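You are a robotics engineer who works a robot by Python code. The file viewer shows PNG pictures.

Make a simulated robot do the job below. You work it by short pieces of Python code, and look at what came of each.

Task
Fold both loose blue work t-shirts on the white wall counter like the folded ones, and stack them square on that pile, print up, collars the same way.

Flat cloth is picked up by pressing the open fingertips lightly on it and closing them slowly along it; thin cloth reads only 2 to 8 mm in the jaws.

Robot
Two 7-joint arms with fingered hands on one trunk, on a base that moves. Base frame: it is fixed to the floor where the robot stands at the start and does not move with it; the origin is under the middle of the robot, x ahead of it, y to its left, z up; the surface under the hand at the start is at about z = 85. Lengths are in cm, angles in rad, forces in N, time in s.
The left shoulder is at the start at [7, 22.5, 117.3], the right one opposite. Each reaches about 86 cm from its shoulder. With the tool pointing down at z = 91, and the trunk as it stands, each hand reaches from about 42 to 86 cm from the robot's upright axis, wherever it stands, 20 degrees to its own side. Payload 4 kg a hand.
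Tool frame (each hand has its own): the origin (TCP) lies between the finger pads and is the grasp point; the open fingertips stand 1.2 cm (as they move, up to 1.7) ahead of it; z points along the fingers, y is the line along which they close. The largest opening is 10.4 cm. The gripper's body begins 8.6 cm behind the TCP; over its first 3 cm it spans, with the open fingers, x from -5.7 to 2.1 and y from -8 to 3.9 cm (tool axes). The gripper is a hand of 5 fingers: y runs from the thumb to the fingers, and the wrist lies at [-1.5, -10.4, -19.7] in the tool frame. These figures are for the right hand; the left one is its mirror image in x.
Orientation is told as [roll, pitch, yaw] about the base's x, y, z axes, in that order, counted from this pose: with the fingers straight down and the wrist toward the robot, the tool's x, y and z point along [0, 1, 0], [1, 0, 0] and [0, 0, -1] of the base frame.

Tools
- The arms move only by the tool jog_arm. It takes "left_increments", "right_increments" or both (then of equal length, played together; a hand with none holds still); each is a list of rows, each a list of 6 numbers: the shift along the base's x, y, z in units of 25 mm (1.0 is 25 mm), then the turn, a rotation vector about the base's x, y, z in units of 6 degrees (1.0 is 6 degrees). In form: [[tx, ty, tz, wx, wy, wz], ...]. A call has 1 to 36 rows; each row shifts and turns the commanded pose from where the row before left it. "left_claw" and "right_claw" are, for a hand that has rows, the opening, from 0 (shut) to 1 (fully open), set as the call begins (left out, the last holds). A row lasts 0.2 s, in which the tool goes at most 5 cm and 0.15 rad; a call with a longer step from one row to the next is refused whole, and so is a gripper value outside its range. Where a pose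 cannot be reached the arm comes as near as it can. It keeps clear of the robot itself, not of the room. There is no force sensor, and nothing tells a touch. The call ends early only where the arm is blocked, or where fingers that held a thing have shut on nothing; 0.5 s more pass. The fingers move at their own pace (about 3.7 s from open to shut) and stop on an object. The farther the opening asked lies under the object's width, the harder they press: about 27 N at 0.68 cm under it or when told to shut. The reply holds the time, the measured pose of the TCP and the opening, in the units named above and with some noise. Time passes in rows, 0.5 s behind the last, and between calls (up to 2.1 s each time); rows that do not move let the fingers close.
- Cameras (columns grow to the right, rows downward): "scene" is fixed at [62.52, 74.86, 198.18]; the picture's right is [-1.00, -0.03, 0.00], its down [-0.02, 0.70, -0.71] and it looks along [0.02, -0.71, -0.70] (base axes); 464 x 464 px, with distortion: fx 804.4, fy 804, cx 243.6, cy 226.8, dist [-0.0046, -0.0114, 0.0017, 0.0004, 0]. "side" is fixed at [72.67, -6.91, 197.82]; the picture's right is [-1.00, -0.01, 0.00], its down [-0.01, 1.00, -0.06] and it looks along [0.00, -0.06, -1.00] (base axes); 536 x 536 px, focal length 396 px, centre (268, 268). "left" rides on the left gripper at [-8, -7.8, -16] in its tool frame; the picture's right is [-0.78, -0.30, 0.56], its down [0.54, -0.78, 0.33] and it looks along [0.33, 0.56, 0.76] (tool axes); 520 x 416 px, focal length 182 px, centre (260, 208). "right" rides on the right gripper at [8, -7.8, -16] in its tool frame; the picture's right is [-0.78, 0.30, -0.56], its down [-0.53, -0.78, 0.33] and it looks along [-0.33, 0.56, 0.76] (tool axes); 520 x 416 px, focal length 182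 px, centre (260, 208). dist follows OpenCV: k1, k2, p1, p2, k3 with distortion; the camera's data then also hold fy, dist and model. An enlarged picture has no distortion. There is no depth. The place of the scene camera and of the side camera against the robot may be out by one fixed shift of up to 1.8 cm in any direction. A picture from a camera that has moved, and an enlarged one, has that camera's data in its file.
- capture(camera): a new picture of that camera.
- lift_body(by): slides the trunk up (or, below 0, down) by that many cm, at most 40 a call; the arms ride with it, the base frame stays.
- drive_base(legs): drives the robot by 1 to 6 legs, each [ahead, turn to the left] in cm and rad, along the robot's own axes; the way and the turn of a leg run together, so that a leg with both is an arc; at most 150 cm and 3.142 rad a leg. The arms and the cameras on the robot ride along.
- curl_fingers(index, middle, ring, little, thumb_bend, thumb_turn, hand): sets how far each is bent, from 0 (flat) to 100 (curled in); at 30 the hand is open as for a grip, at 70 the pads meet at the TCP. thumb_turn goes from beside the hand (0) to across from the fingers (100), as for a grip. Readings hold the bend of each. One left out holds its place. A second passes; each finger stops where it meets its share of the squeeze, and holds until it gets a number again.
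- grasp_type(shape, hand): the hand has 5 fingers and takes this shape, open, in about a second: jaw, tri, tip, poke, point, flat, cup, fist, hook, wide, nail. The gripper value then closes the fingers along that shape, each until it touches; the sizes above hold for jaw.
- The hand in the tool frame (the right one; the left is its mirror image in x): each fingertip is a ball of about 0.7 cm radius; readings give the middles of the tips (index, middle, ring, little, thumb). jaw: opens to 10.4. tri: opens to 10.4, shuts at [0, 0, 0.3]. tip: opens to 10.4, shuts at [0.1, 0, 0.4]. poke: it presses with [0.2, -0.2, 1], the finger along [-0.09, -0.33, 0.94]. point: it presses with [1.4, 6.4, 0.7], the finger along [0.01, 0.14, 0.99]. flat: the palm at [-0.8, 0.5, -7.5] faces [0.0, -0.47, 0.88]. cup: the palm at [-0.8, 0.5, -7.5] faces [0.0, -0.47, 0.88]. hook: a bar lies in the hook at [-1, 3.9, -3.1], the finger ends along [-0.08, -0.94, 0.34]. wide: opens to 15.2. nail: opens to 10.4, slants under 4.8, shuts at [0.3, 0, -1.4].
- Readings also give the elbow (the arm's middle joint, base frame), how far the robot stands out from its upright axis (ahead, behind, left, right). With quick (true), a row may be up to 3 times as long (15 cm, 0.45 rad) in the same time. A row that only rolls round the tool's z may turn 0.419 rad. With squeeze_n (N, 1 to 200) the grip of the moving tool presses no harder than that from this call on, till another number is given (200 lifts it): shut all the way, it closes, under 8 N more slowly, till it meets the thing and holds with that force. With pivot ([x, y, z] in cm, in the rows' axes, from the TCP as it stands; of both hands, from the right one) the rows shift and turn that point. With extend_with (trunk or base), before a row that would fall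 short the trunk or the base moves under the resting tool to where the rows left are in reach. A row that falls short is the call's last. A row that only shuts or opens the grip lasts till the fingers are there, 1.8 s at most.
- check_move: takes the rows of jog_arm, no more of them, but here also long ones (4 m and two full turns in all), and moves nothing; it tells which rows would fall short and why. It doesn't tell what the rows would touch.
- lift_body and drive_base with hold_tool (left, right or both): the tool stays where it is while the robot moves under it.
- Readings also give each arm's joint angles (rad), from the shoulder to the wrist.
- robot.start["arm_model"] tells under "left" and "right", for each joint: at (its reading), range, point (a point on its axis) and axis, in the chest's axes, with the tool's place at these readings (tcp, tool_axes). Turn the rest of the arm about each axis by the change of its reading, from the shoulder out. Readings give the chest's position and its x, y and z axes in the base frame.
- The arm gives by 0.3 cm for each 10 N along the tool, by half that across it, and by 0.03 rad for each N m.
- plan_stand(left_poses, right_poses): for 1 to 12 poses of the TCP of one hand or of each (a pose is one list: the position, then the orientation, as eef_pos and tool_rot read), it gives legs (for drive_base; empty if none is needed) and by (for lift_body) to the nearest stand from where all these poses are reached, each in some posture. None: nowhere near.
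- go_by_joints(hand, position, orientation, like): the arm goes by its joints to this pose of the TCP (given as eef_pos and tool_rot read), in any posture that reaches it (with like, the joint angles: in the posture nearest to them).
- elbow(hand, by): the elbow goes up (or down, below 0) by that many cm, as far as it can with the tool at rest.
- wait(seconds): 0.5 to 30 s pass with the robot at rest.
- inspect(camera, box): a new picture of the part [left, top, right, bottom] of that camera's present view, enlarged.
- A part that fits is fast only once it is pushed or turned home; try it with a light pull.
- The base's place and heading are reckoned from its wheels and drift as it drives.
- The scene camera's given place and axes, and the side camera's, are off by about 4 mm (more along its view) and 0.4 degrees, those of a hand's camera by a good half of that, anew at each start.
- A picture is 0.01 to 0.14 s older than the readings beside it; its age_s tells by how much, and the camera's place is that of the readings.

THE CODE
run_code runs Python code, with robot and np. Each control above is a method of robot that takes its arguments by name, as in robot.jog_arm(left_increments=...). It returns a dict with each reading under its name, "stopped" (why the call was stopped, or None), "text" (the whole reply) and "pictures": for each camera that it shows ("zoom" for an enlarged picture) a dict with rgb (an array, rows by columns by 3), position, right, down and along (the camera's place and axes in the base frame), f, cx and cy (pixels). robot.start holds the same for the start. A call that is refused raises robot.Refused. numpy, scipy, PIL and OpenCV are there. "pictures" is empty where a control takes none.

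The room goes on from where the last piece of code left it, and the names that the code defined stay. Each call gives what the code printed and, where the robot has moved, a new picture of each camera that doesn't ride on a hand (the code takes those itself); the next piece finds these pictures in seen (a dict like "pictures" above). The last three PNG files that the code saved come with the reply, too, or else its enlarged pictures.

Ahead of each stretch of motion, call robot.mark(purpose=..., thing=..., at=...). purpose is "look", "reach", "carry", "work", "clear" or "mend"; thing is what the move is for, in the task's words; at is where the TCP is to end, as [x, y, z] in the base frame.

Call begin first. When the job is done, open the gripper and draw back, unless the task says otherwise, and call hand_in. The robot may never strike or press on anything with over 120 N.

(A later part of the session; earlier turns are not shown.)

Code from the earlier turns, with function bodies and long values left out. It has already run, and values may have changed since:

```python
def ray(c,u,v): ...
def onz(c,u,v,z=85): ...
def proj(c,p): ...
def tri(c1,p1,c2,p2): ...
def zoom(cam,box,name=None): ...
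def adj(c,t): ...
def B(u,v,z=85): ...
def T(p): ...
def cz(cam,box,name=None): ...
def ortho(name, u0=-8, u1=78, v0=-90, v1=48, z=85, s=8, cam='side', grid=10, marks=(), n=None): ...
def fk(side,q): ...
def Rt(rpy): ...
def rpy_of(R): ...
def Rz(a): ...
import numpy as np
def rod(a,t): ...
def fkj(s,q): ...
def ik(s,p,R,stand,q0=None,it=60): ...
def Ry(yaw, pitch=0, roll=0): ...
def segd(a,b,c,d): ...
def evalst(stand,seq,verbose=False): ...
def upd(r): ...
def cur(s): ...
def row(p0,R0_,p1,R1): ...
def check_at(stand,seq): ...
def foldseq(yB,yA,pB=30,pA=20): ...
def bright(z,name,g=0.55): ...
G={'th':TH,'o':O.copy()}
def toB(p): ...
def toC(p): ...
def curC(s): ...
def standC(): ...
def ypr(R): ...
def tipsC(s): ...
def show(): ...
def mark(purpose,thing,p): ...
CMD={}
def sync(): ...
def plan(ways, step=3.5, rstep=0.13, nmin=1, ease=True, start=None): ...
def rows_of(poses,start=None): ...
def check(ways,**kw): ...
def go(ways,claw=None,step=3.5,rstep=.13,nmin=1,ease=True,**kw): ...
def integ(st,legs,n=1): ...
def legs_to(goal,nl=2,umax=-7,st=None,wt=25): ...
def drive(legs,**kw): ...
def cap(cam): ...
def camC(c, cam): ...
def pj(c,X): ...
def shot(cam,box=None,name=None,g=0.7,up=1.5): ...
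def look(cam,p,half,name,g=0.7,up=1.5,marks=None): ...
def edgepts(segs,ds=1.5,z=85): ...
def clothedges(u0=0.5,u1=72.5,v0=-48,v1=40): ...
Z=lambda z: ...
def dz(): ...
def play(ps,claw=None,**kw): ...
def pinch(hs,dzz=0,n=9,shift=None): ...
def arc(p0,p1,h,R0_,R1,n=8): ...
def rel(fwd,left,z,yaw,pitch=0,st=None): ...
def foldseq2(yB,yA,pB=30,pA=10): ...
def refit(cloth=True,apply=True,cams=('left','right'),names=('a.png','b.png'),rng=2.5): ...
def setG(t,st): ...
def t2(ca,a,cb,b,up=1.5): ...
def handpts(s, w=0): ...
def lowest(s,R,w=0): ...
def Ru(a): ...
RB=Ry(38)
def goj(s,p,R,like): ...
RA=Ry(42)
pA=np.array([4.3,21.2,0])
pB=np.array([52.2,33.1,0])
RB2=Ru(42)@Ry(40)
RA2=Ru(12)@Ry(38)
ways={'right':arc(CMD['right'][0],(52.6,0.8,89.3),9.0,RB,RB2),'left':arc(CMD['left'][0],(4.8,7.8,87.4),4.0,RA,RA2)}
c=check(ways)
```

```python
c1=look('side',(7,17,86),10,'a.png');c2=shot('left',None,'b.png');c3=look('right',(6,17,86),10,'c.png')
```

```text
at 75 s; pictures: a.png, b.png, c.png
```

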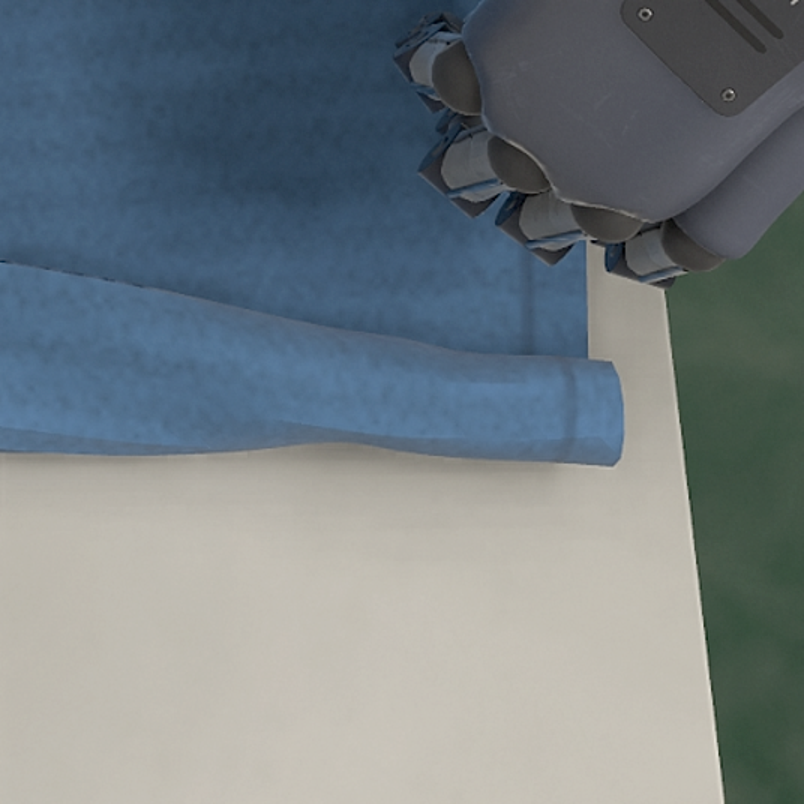

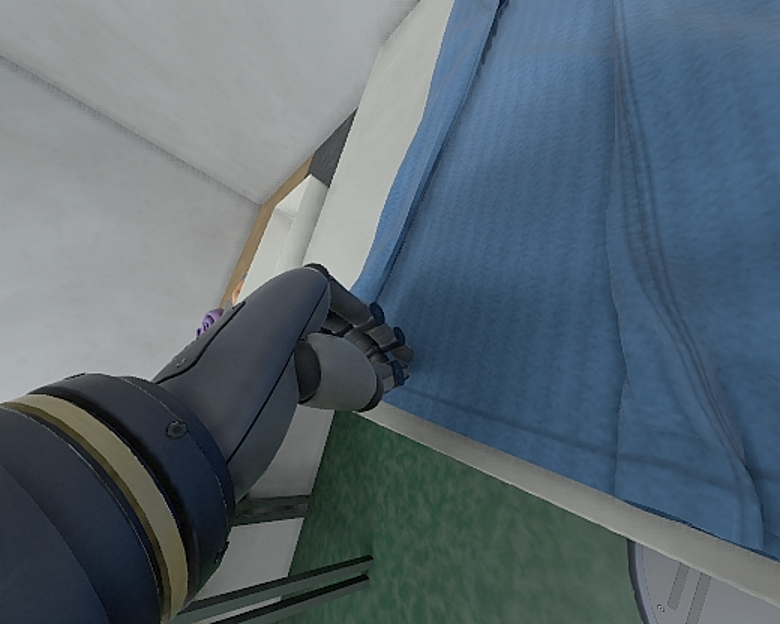

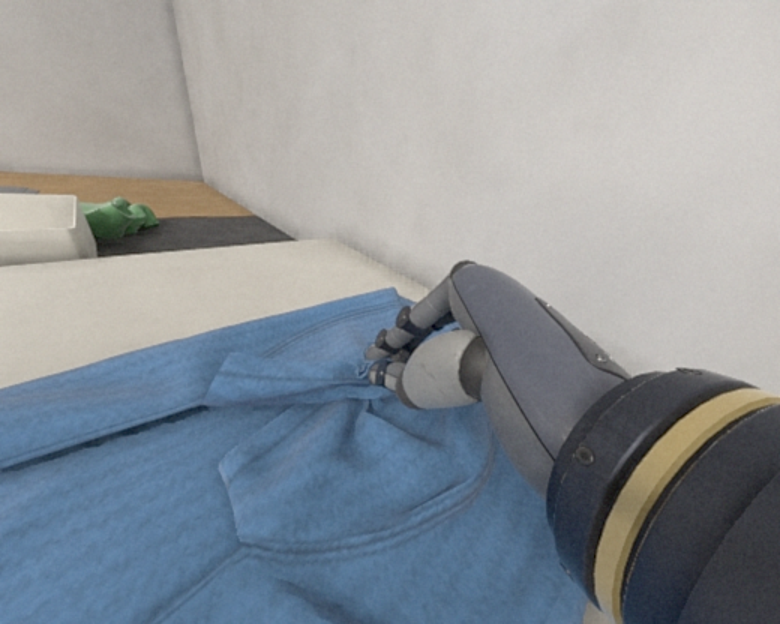

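```python
c=look('side',(7,17,86),10,None)
print(onz(c,612/1.5,362/1.5,86.5),onz(c,618/1.5,464/1.5,86.5),onz(c,623/1.5,410/1.5,87.4))
RA3=Ry(62)
ways={'left':[((4.5,10,90.5),Ry(48)),((4.2,17.3,90.3),RA3),((4.0,17.6,86.95),RA3)]}
print(check({'left':ways['left']+[((4.1,15,88.8),RA3),((4.3,8.5,87.3),Ry(55))]}))
mark('mend','left hem corner of the flat t-shirt',(4,17.6,86.95))
go(ways,claw={'left':4.2},step=2);dz()
look('left',CMD['left'][0],8,'a.png');
```

```text
[ 1.95 16.17 86.5 ] [ 2.1  18.66 86.5 ] [ 2.12 17.13 87.4 ]
every row is in reach
   left meas-cmd [ 0.03 -0.03 -0.04] z 86.91 w 4.12 tips z [ 0.53  0.45 -0.06 -1.15  0.28]
   right meas-cmd [ 0.16  0.05 -0.  ] z 89.3 w 0.0 tips z [ 0.49  0.48 -0.02 -1.32  0.3 ]
at 77 s; pictures: scene, side, a.png
```

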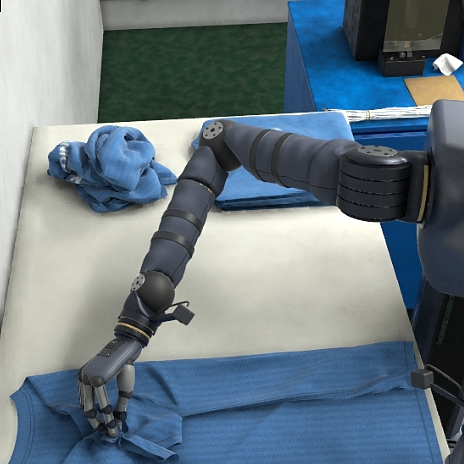

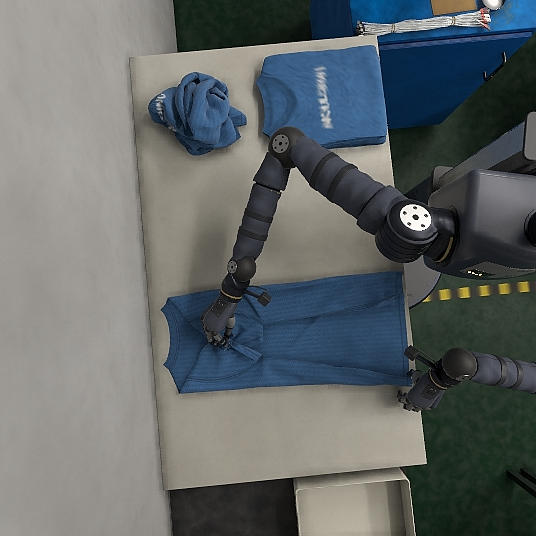

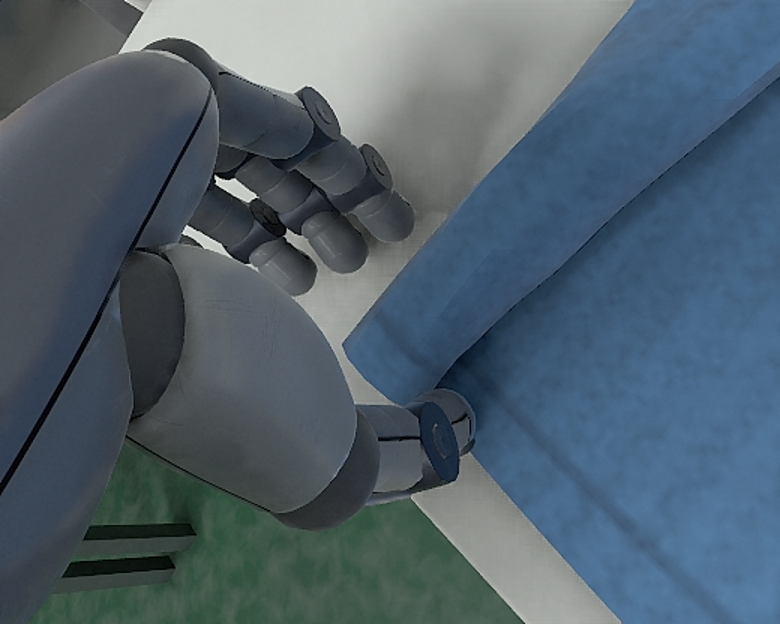

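```python
pinch(['left'],-.15,9,shift={'left':(.5,-.2,0)})
pr,Rr=CMD['right']
ways={'left':[((4.5,15.3,88.3),RA3),((4.6,12,88.4),Ry(60)),((4.6,10,87.4),Ry(58))],'right':[(pr+[0,-.4,0],Rr),(pr+[0,-.9,-.1],Rr),(pr+[0,-1.3,-.3],Rr)]}
mark('work','left side of the flat t-shirt (fold)',(4.6,10,87.4))
go(ways,step=1.4);show()
ortho('a.png',-6,76,-22,44,s=11,grid=5);look('left',CMD['left'][0]+[3,3,-2],12,'c.png');
```

```text
t 81.0 stopped None stand [-12.94 -22.93  77.81 117.33]
  left [ 4.68  9.88 87.43] [58.1   0.29 -0.11] w 0.0 q [0.97, 0.094, -1.48, 2.091, 0.375, -1.792, 1.363]
  right [52.73 -0.42 88.97] [32.03 25.5  34.72] w 0.0 q [1.976, 2.316, -2.293, 1.915, -2.677, 0.075, -1.854]
at 81 s; pictures: scene, side, a.png, c.png
```

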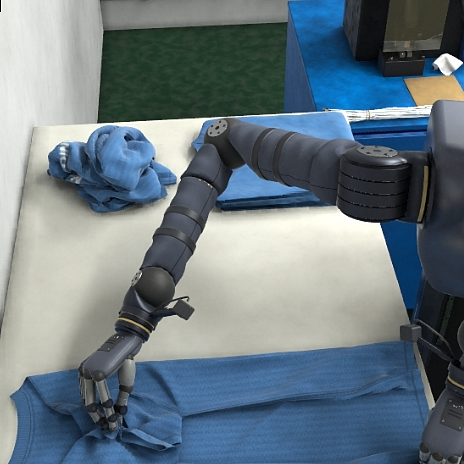

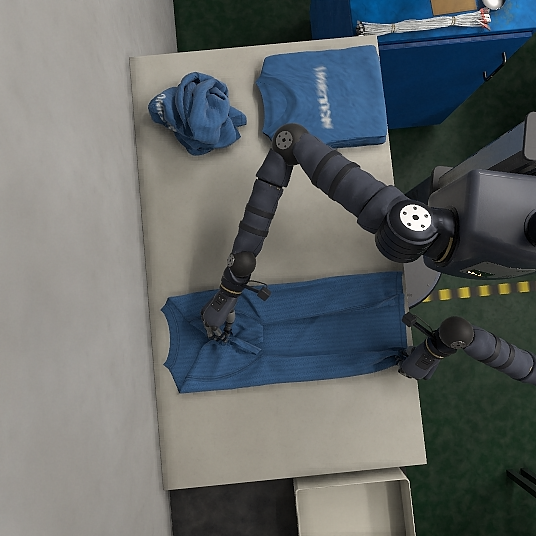

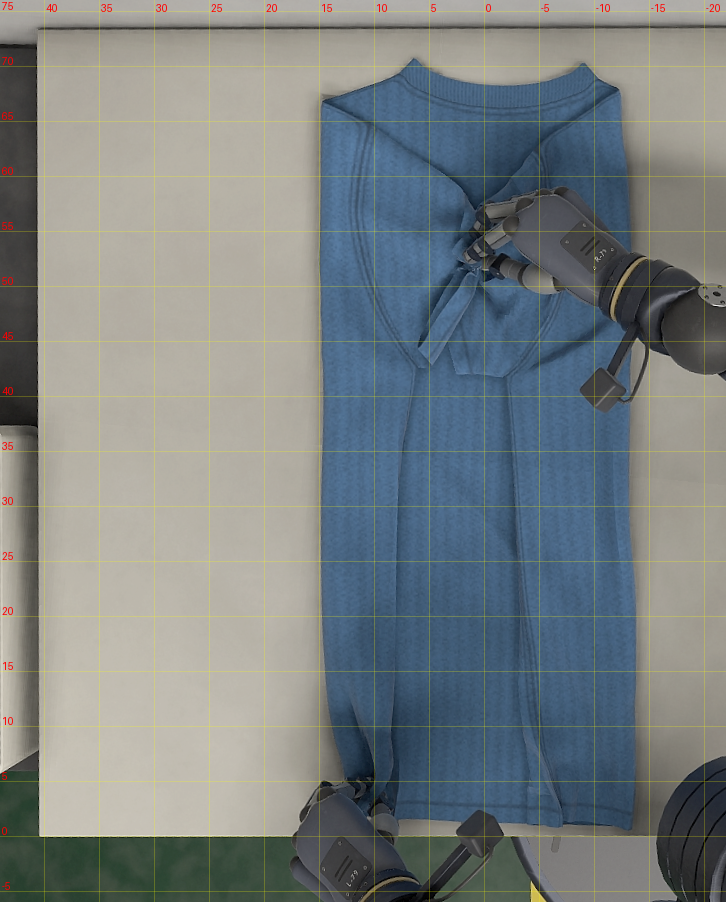

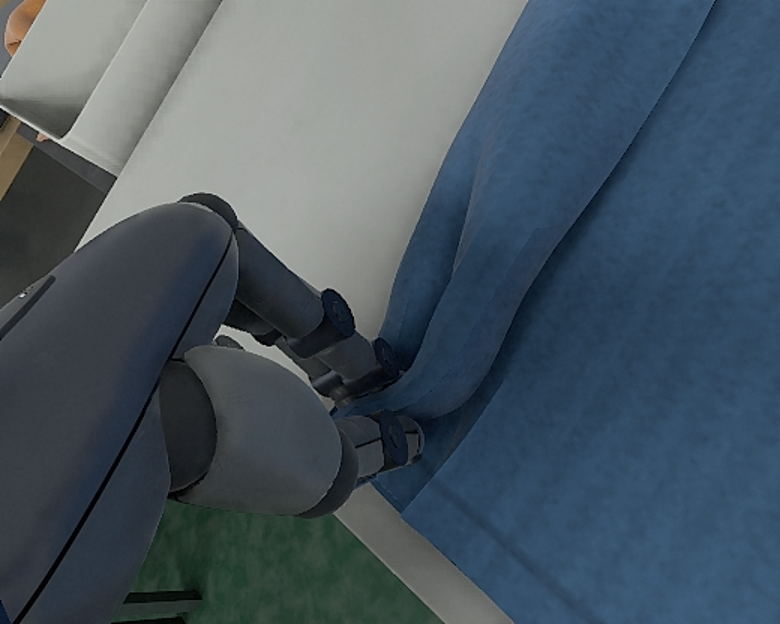

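```python
pr,Rr=CMD['right'];pl,Rl=CMD['left']
mark('clear','left side of the flat t-shirt',pr+[0,0,10])
go({'right':[(pr+[0,-.3,-.3],Rr),(pr+[0,-.8,-.2],Rr)],'left':[(pl+[0,.3,-.3],Rl),(pl+[0,.6,-.2],Rl)]},claw={'left':3.6,'right':3.6},nmin=6,ease=False)
ways={'right':[(pr+[-1,-3,3],Rr),((50,4,99),Ru(15)@Ry(42)),rel(58,-24,102,10)],'left':[(pl+[0,.6,4],Rl),((0,16,97),Ry(60)),rel(56,14,102,-15)]}
c=check(ways);print(c)
if 'every' in c: go(ways);show()
ortho('a.png',-6,76,-22,44,s=11,grid=5);look('scene',(52,-2,86),16,'c.png');
```

```text
every row is in reach
t 86.7 stopped None stand [-12.94 -22.94  77.81 117.28]
  left [-14.73  34.67 101.95] [62.63  0.29  0.  ] w 3.6 q [1.346, 0.759, -1.147, 1.923, 1.025, -1.431, 0.815]
  right [ 22.83  28.68 101.99] [87.78 -0.11 -0.23] w 3.8 q [1.491, 0.986, -1.328, 1.843, -1.976, 1.251, -2.436]
at 87 s; pictures: scene, side, a.png, c.png
```

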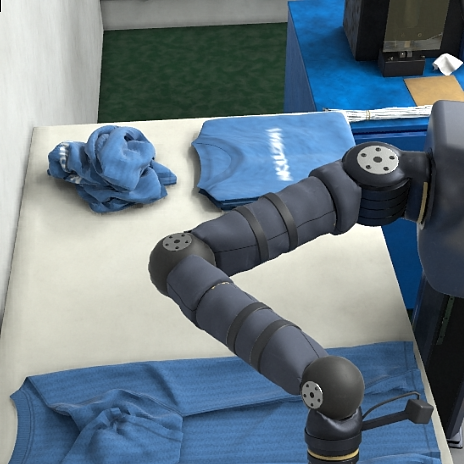

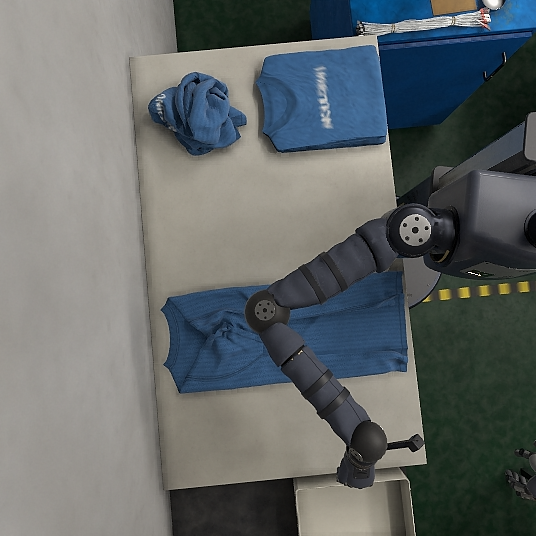

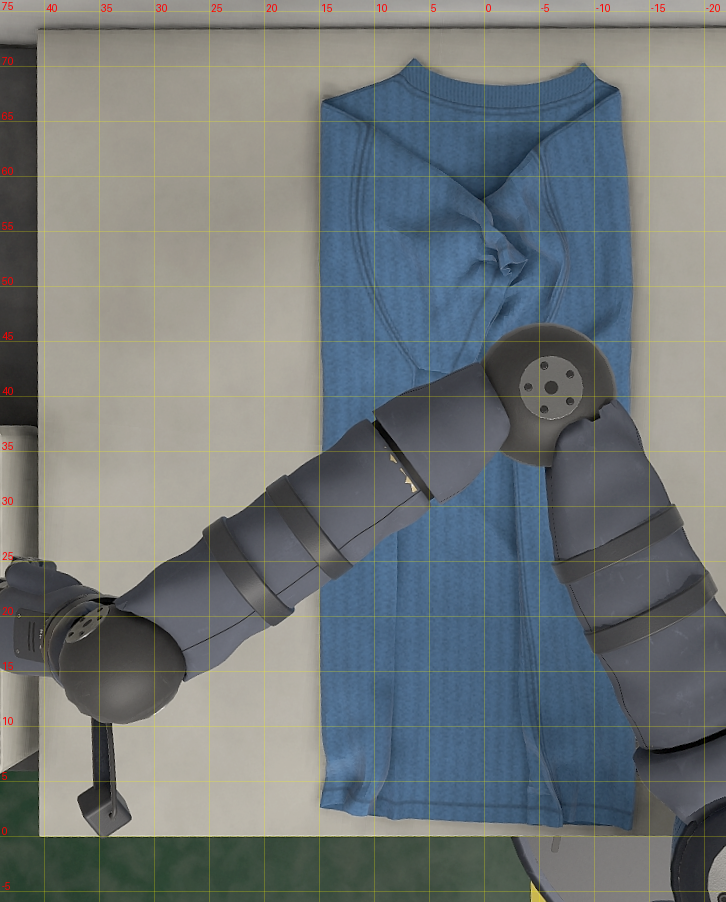

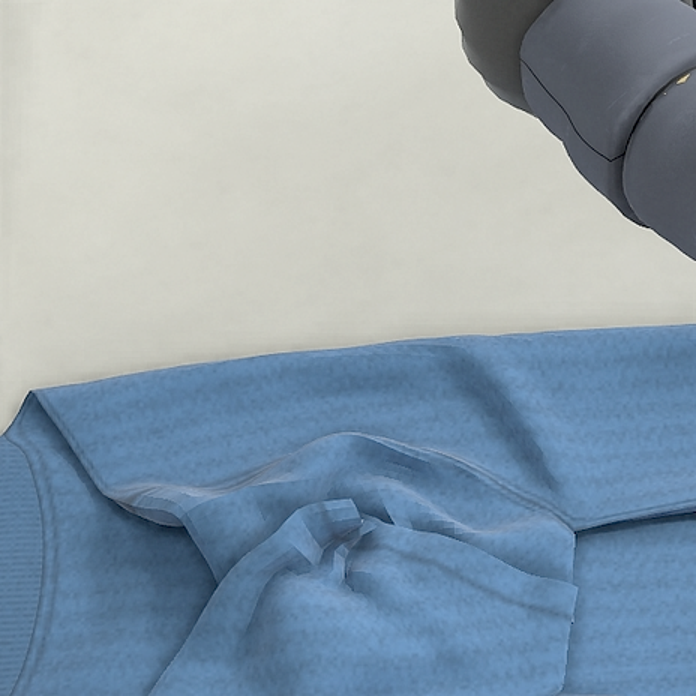

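```python
goal=(-33,1,0,117.3)
seq=[{'left':((4.8,12,95),Ry(-15)),'right':((4.2,-10,95),Ry(15))},{'left':((4.8,12,86.4),Ry(-15)),'right':((4.2,-10,86.4),Ry(15))},{'left':((12,12,96),Ry(-15)),'right':((12,-10,96),Ry(15))},{'left':((24,12,105),Ry(-15)),'right':((24,-10,105),Ry(15))},{'left':((40,12,89),Ry(-15,-15)),'right':((40,-10,89),Ry(15,-15))}]
print(np.round(evalst(goal,seq),1),check_at(goal,seq))
for nl in(2,3):
    l=legs_to(goal,nl,umax=-10);print(l,integ(standC(),l))
```

```text
[ 2.5 20.9 32.1 62.5] left hand would fall short: row 1 (row 1: joint 4 at its end (1 is at the shoulder); short by 1.2 cm and 0.0 rad; another posture of the arm reaches the last pose; with extend_with the robot looks for a place from which the rows are in reach)
right hand would fall short: row 1, 2 (row 1: joint 4 at its end (1 is at the shoulder); short by 2.2 cm and 0.0 rad; another posture of the arm reaches the last pose; with extend_with the robot looks for a place from which the rows are in reach)
[[47.8, 0.736], [-31.03, -2.094]] [[-20.17  23.22   2.09]
 [-33.     1.     0.  ]]
[[27.98, 0.214], [-0.0, -1.243], [-23.42, -0.33]] [[ -9.99   4.83   1.57]
 [ -9.99   4.83   0.33]
 [-33.     1.02  -0.  ]]
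at 87 s; pictures: scene, side
```

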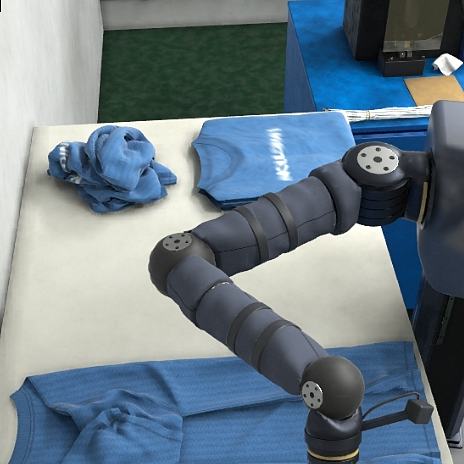

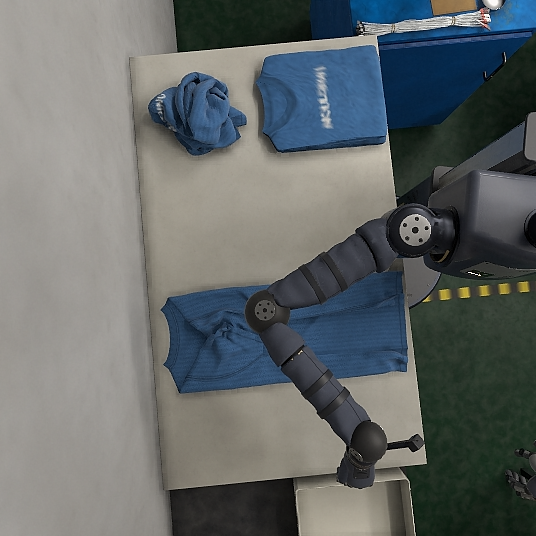

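```python
goal=(-39,1,0,117.3)
print(np.round(evalst(goal,seq[:4]),1),check_at(goal,seq[:4]))
l=legs_to(goal,3,umax=-12);print(l,integ(standC(),l))
mark('reach','hem of the first t-shirt',(4.5,1,86.5))
drive(l);refit();show();ortho('c.png',-6,76,-22,24,s=12,grid=5);
```

```text
[ 0.  22.  36.8 47.5] every row is in reach
[[23.59, 0.554], [13.95, -1.052], [-30.64, -0.86]] [[-14.44   0.3    1.91]
 [-11.99  13.39   0.86]
 [-38.99   1.     0.  ]]
refit n 139 left 71 n_u 36 n_v 105 shift [ 0.09 -0.08] deg -0.44 med res 0.2
t 94.1 stopped None stand [-38.18   1.14   0.37 117.28]
  left [ 17.55  14.96 101.97] [-14.82   0.4    0.  ] w 3.6 q [1.342, 0.759, -1.143, 1.925, 1.021, -1.431, 0.817]
  right [ 19.86 -23.02 101.95] [10.16 -0.    0.  ] w 3.8 q [1.487, 0.988, -1.326, 1.843, -1.976, 1.246, -2.436]
at 94 s; pictures: scene, side, a.png, b.png, c.png
```

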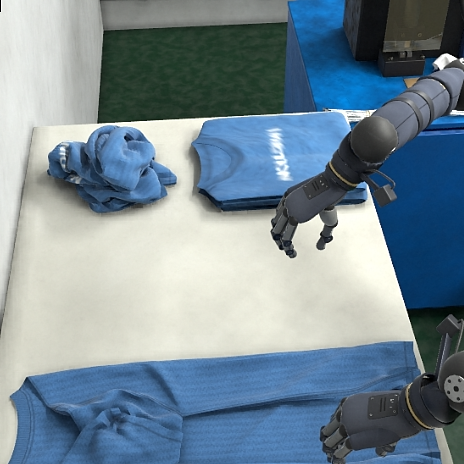

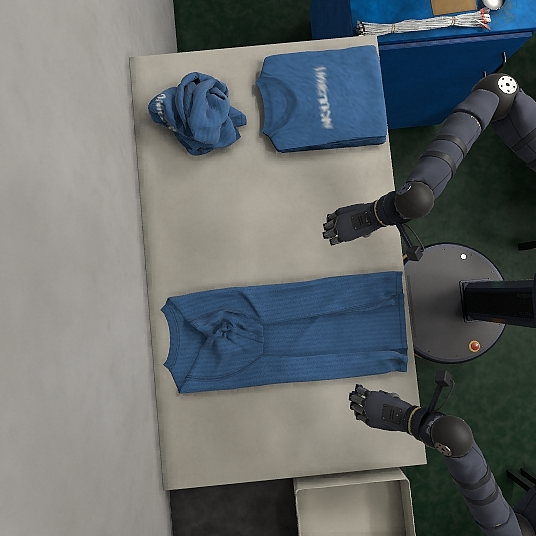

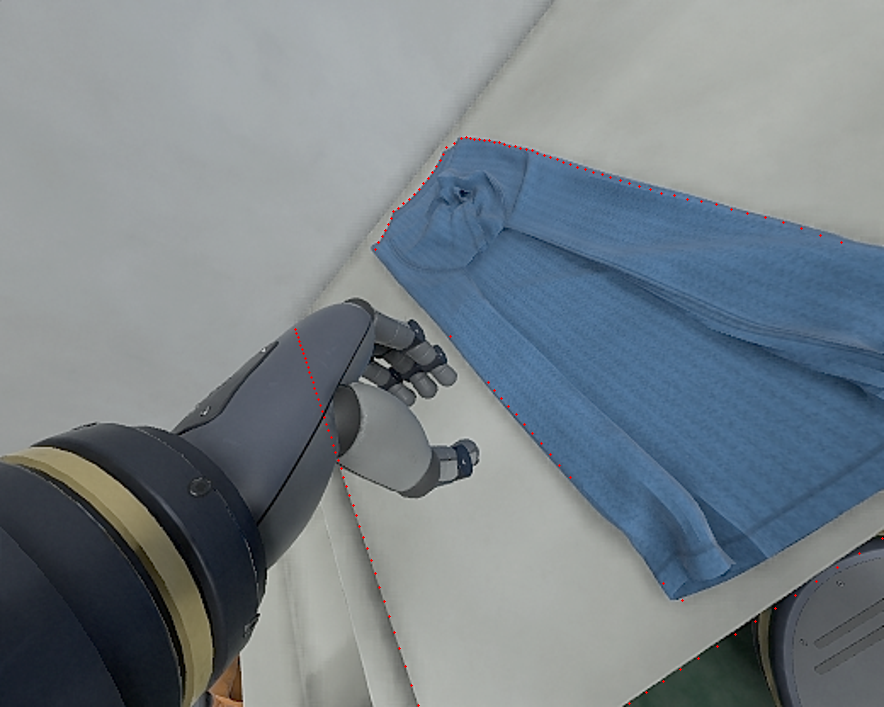

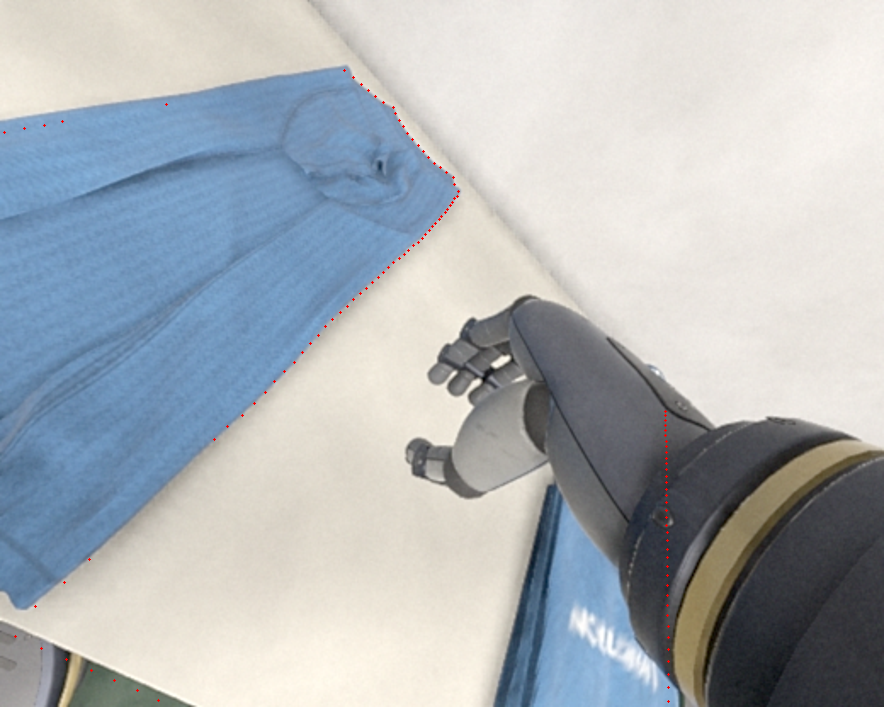

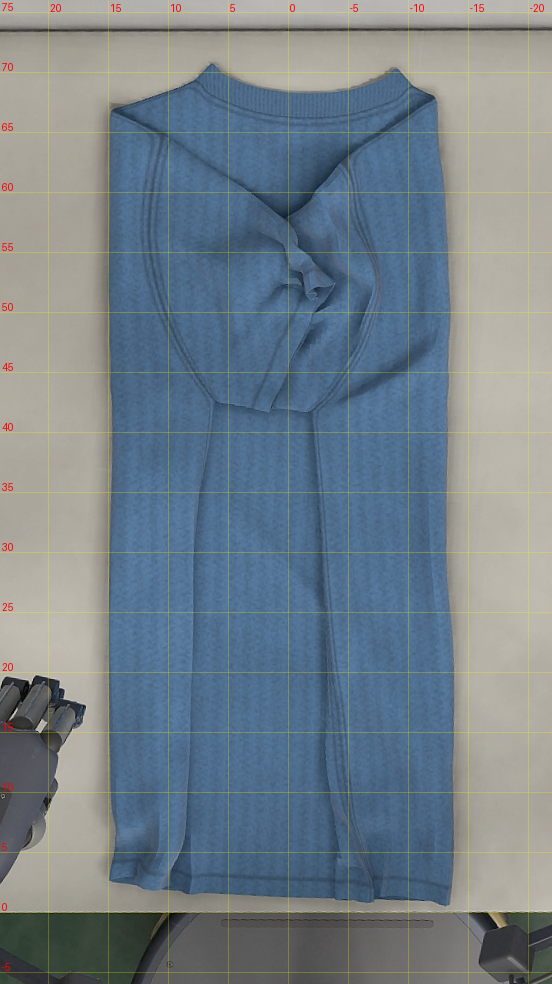

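```python
RL=Ry(-12);RR=Ry(12);pL=np.array([5.9,11.8,0]);pR=np.array([4.5,-10.1,0])
ways={'left':[(pL+[2,.5,93],RL),(pL+Z(89),RL)],'right':[(pR+[2,-2,93],RR),(pR+Z(89),RR)]}
print(check(ways))
mark('reach','hem corners of the first t-shirt',pR+Z(86.4))
go(ways,claw={'left':4.6,'right':4.6});show()
cl=look('left',pL+Z(85),9,'a.png',marks=tipsC('left')*[1,1,0]+Z(85.6));cr=look('right',pR+Z(85),9,'b.png',marks=tipsC('right')*[1,1,0]+Z(85.6));
```

```text
every row is in reach
t 96.4 stopped None stand [-38.18   1.14   0.37 117.23]
  left [ 5.84 11.74 89.02] [-12.35  -0.11  -0.11] w 4.44 q [1.059, 0.799, -1.335, 2.292, 0.613, -1.457, 1.21]
  right [  4.48 -10.08  88.97] [12.    0.11 -0.11] w 4.64 q [1.21, 0.827, -1.522, 2.342, -2.525, 1.421, -1.798]
at 96 s; pictures: scene, side, a.png, b.png
```

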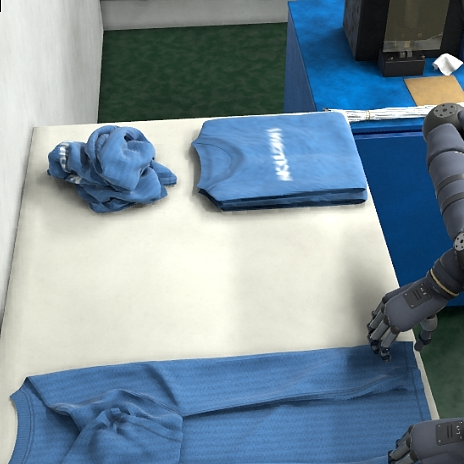

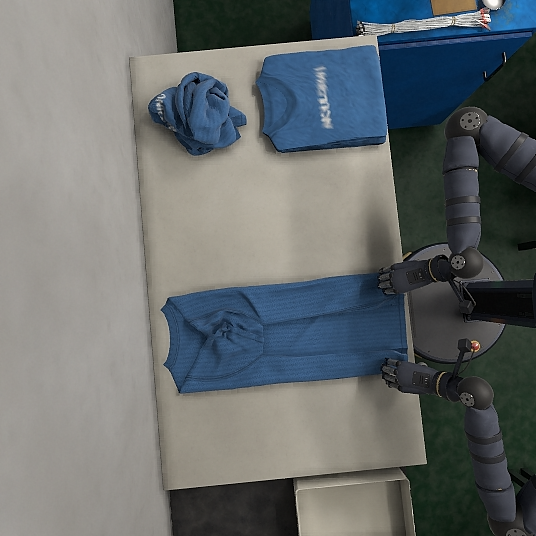

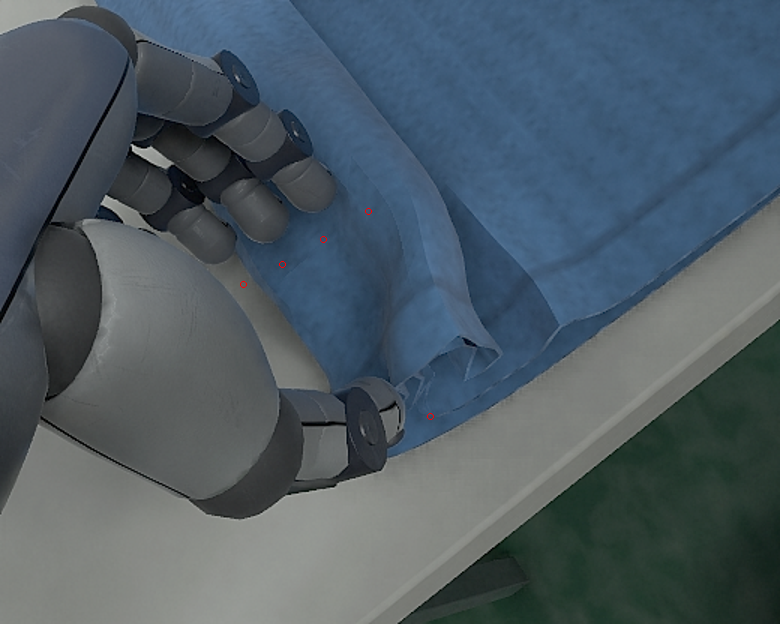

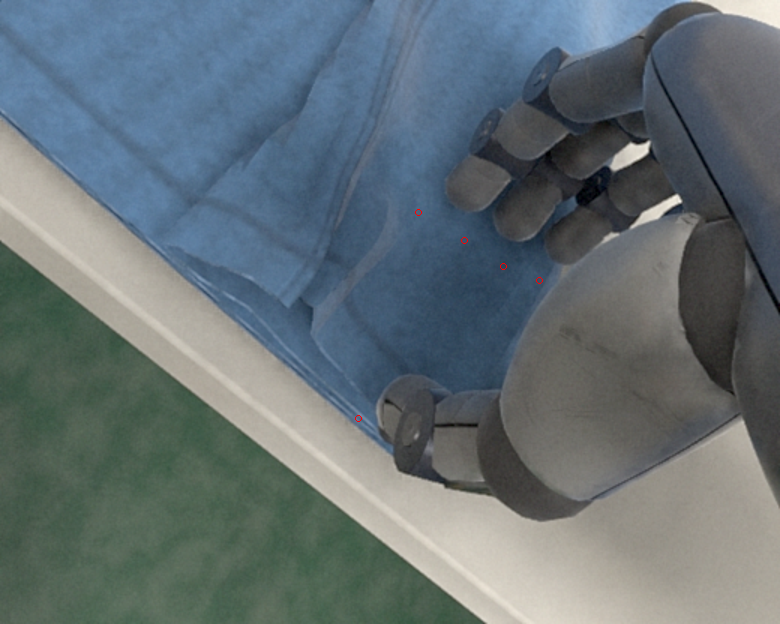

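```python
pL=np.array([6.3,11.9,0]);pR=np.array([5.5,-10.2,0])
go({'left':[(pL+Z(87.6),RL),(pL+Z(86.3),RL)],'right':[(pR+Z(87.6),RR),(pR+Z(86.3),RR)]},step=1.2);dz()
pinch(['left','right'],-.05,10,shift={'left':(1.2,0,0),'right':(1.2,0,0)});dz()
look('left',pL+Z(85),9,'a.png');look('right',pR+Z(85),9,'b.png');ortho('c.png',-6,76,-22,24,s=12,grid=5);
```

```text
left meas-cmd [-0.   -0.05  0.3 ] z 86.6 w 4.46 tips z [ 0.35  0.37  0.04 -1.17  0.3 ]
   right meas-cmd [-0.05 -0.03  0.23] z 86.53 w 4.68 tips z [ 0.4   0.39  0.12 -1.2   0.33]
   left meas-cmd [ 0.01 -0.05  0.44] z 86.69 w 0.0 tips z [ 0.42  0.51 -0.04 -1.21  0.37]
   right meas-cmd [-0.02  0.04  0.35] z 86.6 w 0.0 tips z [ 0.44  0.48  0.02 -1.14  0.37]
at 101 s; pictures: scene, side, a.png, b.png, c.png
```

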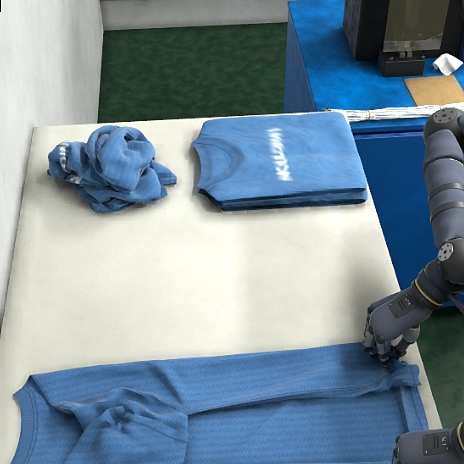

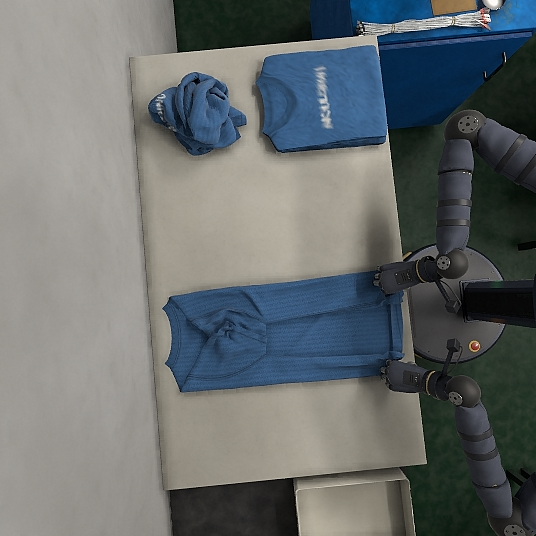

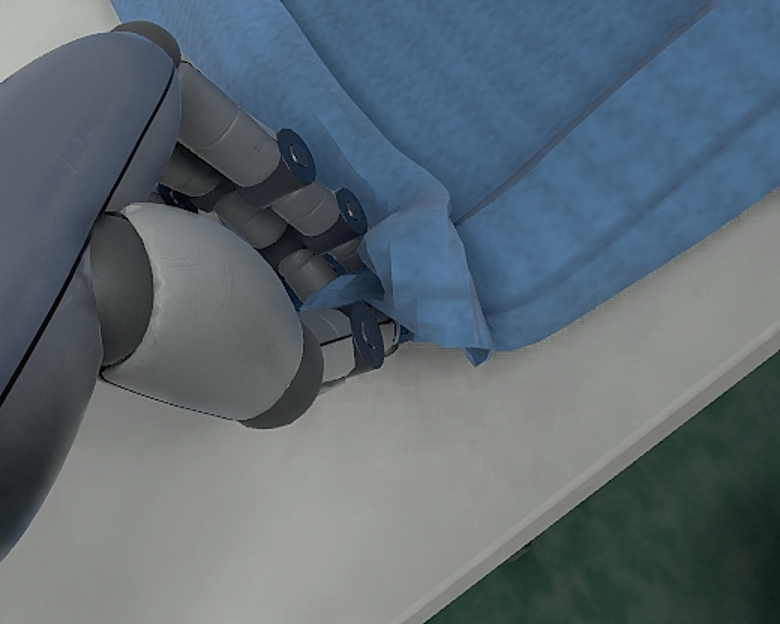

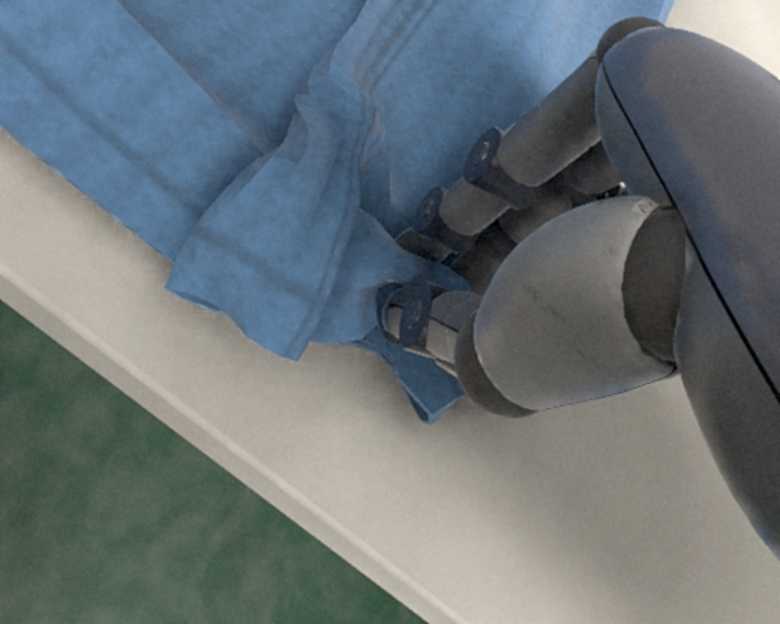

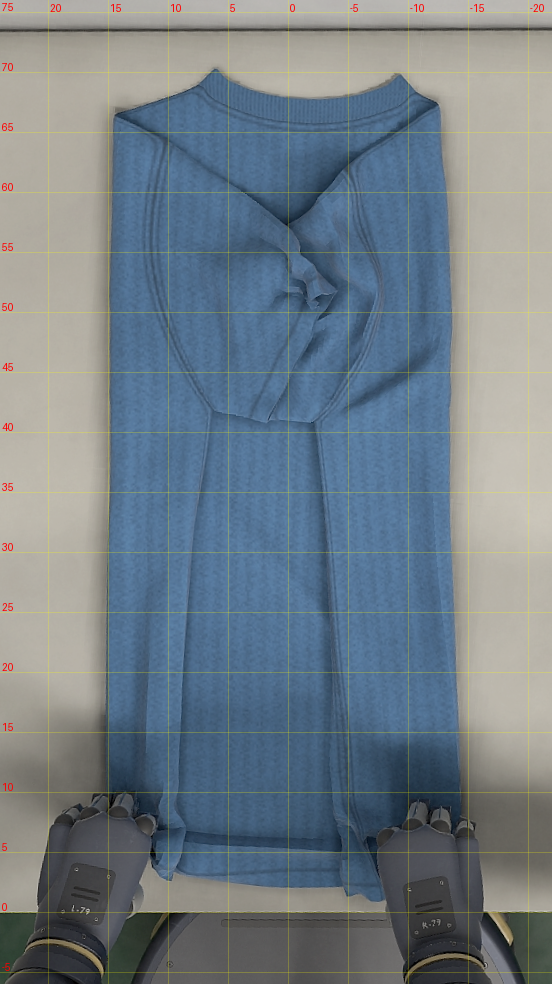

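```python
pl=CMD['left'][0].copy();pr=CMD['right'][0].copy()
def both(du,z,pit=0,dv=0):
    return (np.array([pl[0]+du,pl[1]+dv,z]),Ry(-12,pit)),(np.array([pr[0]+du,pr[1]+dv,z]),Ry(12,pit))
def W2(l): return {'left':[a for a,b in l],'right':[b for a,b in l]}
ways=W2([both(1.5,90),both(6,96.5),both(15,104)])
print(check(ways))
mark('work','hem of the first t-shirt (fold in half)',(57,-10,89))
go(ways,step=2.5);show()
look('left',CMD['left'][0]+[3,-5,-6],20,'a.png');look('right',CMD['right'][0]+[3,5,-6],20,'b.png');
```

```text
every row is in reach
t 103.3 stopped None stand [-38.18   1.14   0.37 117.27]
  left [ 22.47  11.95 104.05] [-11.95   0.23  -0.  ] w 0.0 q [1.414, 0.586, -1.155, 1.695, 1.0, -1.461, 0.796]
  right [ 21.61 -10.19 104.08] [12.    0.11  0.  ] w 0.0 q [1.534, 0.641, -1.321, 1.735, -2.058, 1.379, -2.267]
at 104 s; pictures: scene, side, a.png, b.png
```

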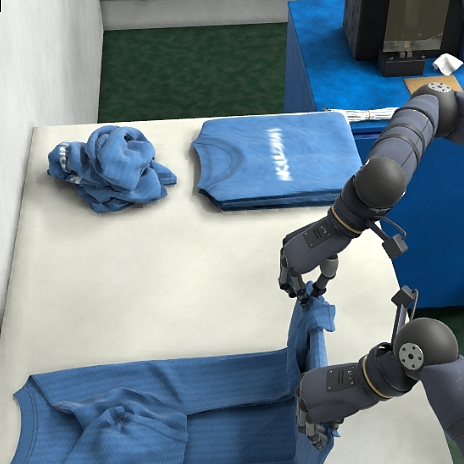

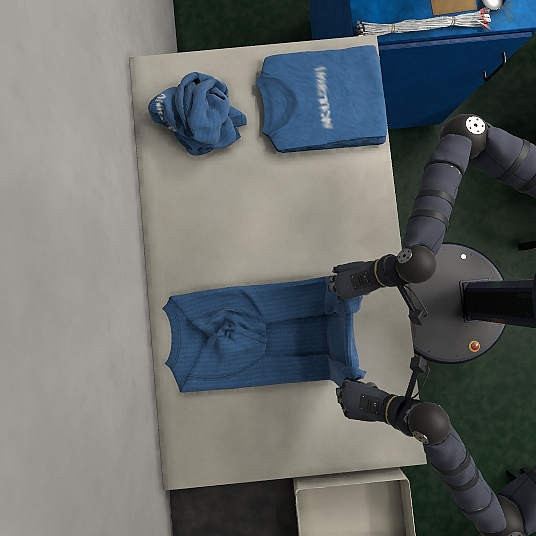

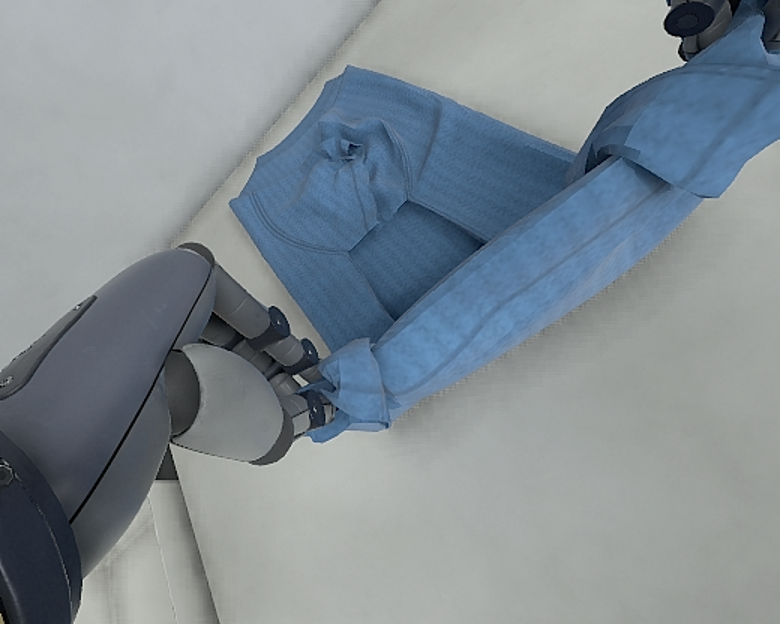

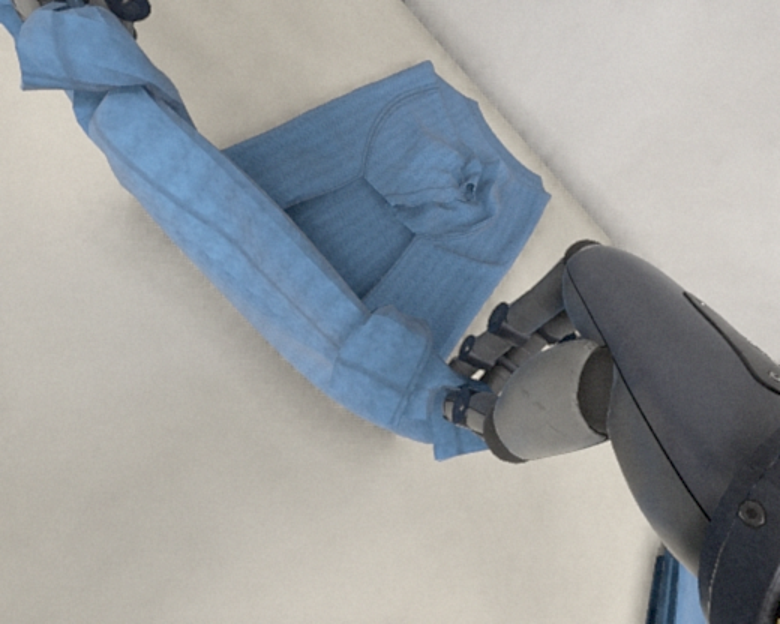

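```python
drive([[22,0]]);show()
pl=CMD['left'][0].copy();pr=CMD['right'][0].copy()
ways=W2([both(5,99.5,-8),both(9.5,93.5,-16),both(12,89.3,-22)])
c=check(ways);print(c)
if 'every' in c: go(ways,step=2.2);show()
ortho('c.png',20,76,-22,24,s=16,grid=5);look('left',CMD['left'][0]+[-3,-5,-2],16,'a.png');look('scene',(48,-5,86),22,'b.png');
```

```text
t 106.3 stopped None stand [-16.86   1.15   0.25 117.26]
  left [ 44.6   12.28 103.97] [-11.72  -0.     0.  ] w 0.0 q [1.415, 0.585, -1.155, 1.693, 1.002, -1.463, 0.796]
  right [ 43.84  -9.83 103.94] [12.17  0.11  0.  ] w 0.0 q [1.532, 0.642, -1.323, 1.737, -2.061, 1.377, -2.265]
left hand would fall short: row 7 (row 7: the arm is stretched; short by 1.0 cm and 0.017 rad; no clear posture reaches the last pose from here; it does with the base 10.0 cm ahead and 0.0 to the left; it does with the tool turned by [0.314, -0.401, -0.14] rad about the base axes; with extend_with the robot looks for a place from which the rows are in reach)
right hand would fall short: row 7 (row 7: joint 7 at its end (1 is at the shoulder); short by 0.4 cm and 0.017 rad; another posture of the arm reaches the last pose; with extend_with the robot looks for a place from which the rows are in reach)
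at 107 s; pictures: scene, side, c.png, a.png, b.png
```

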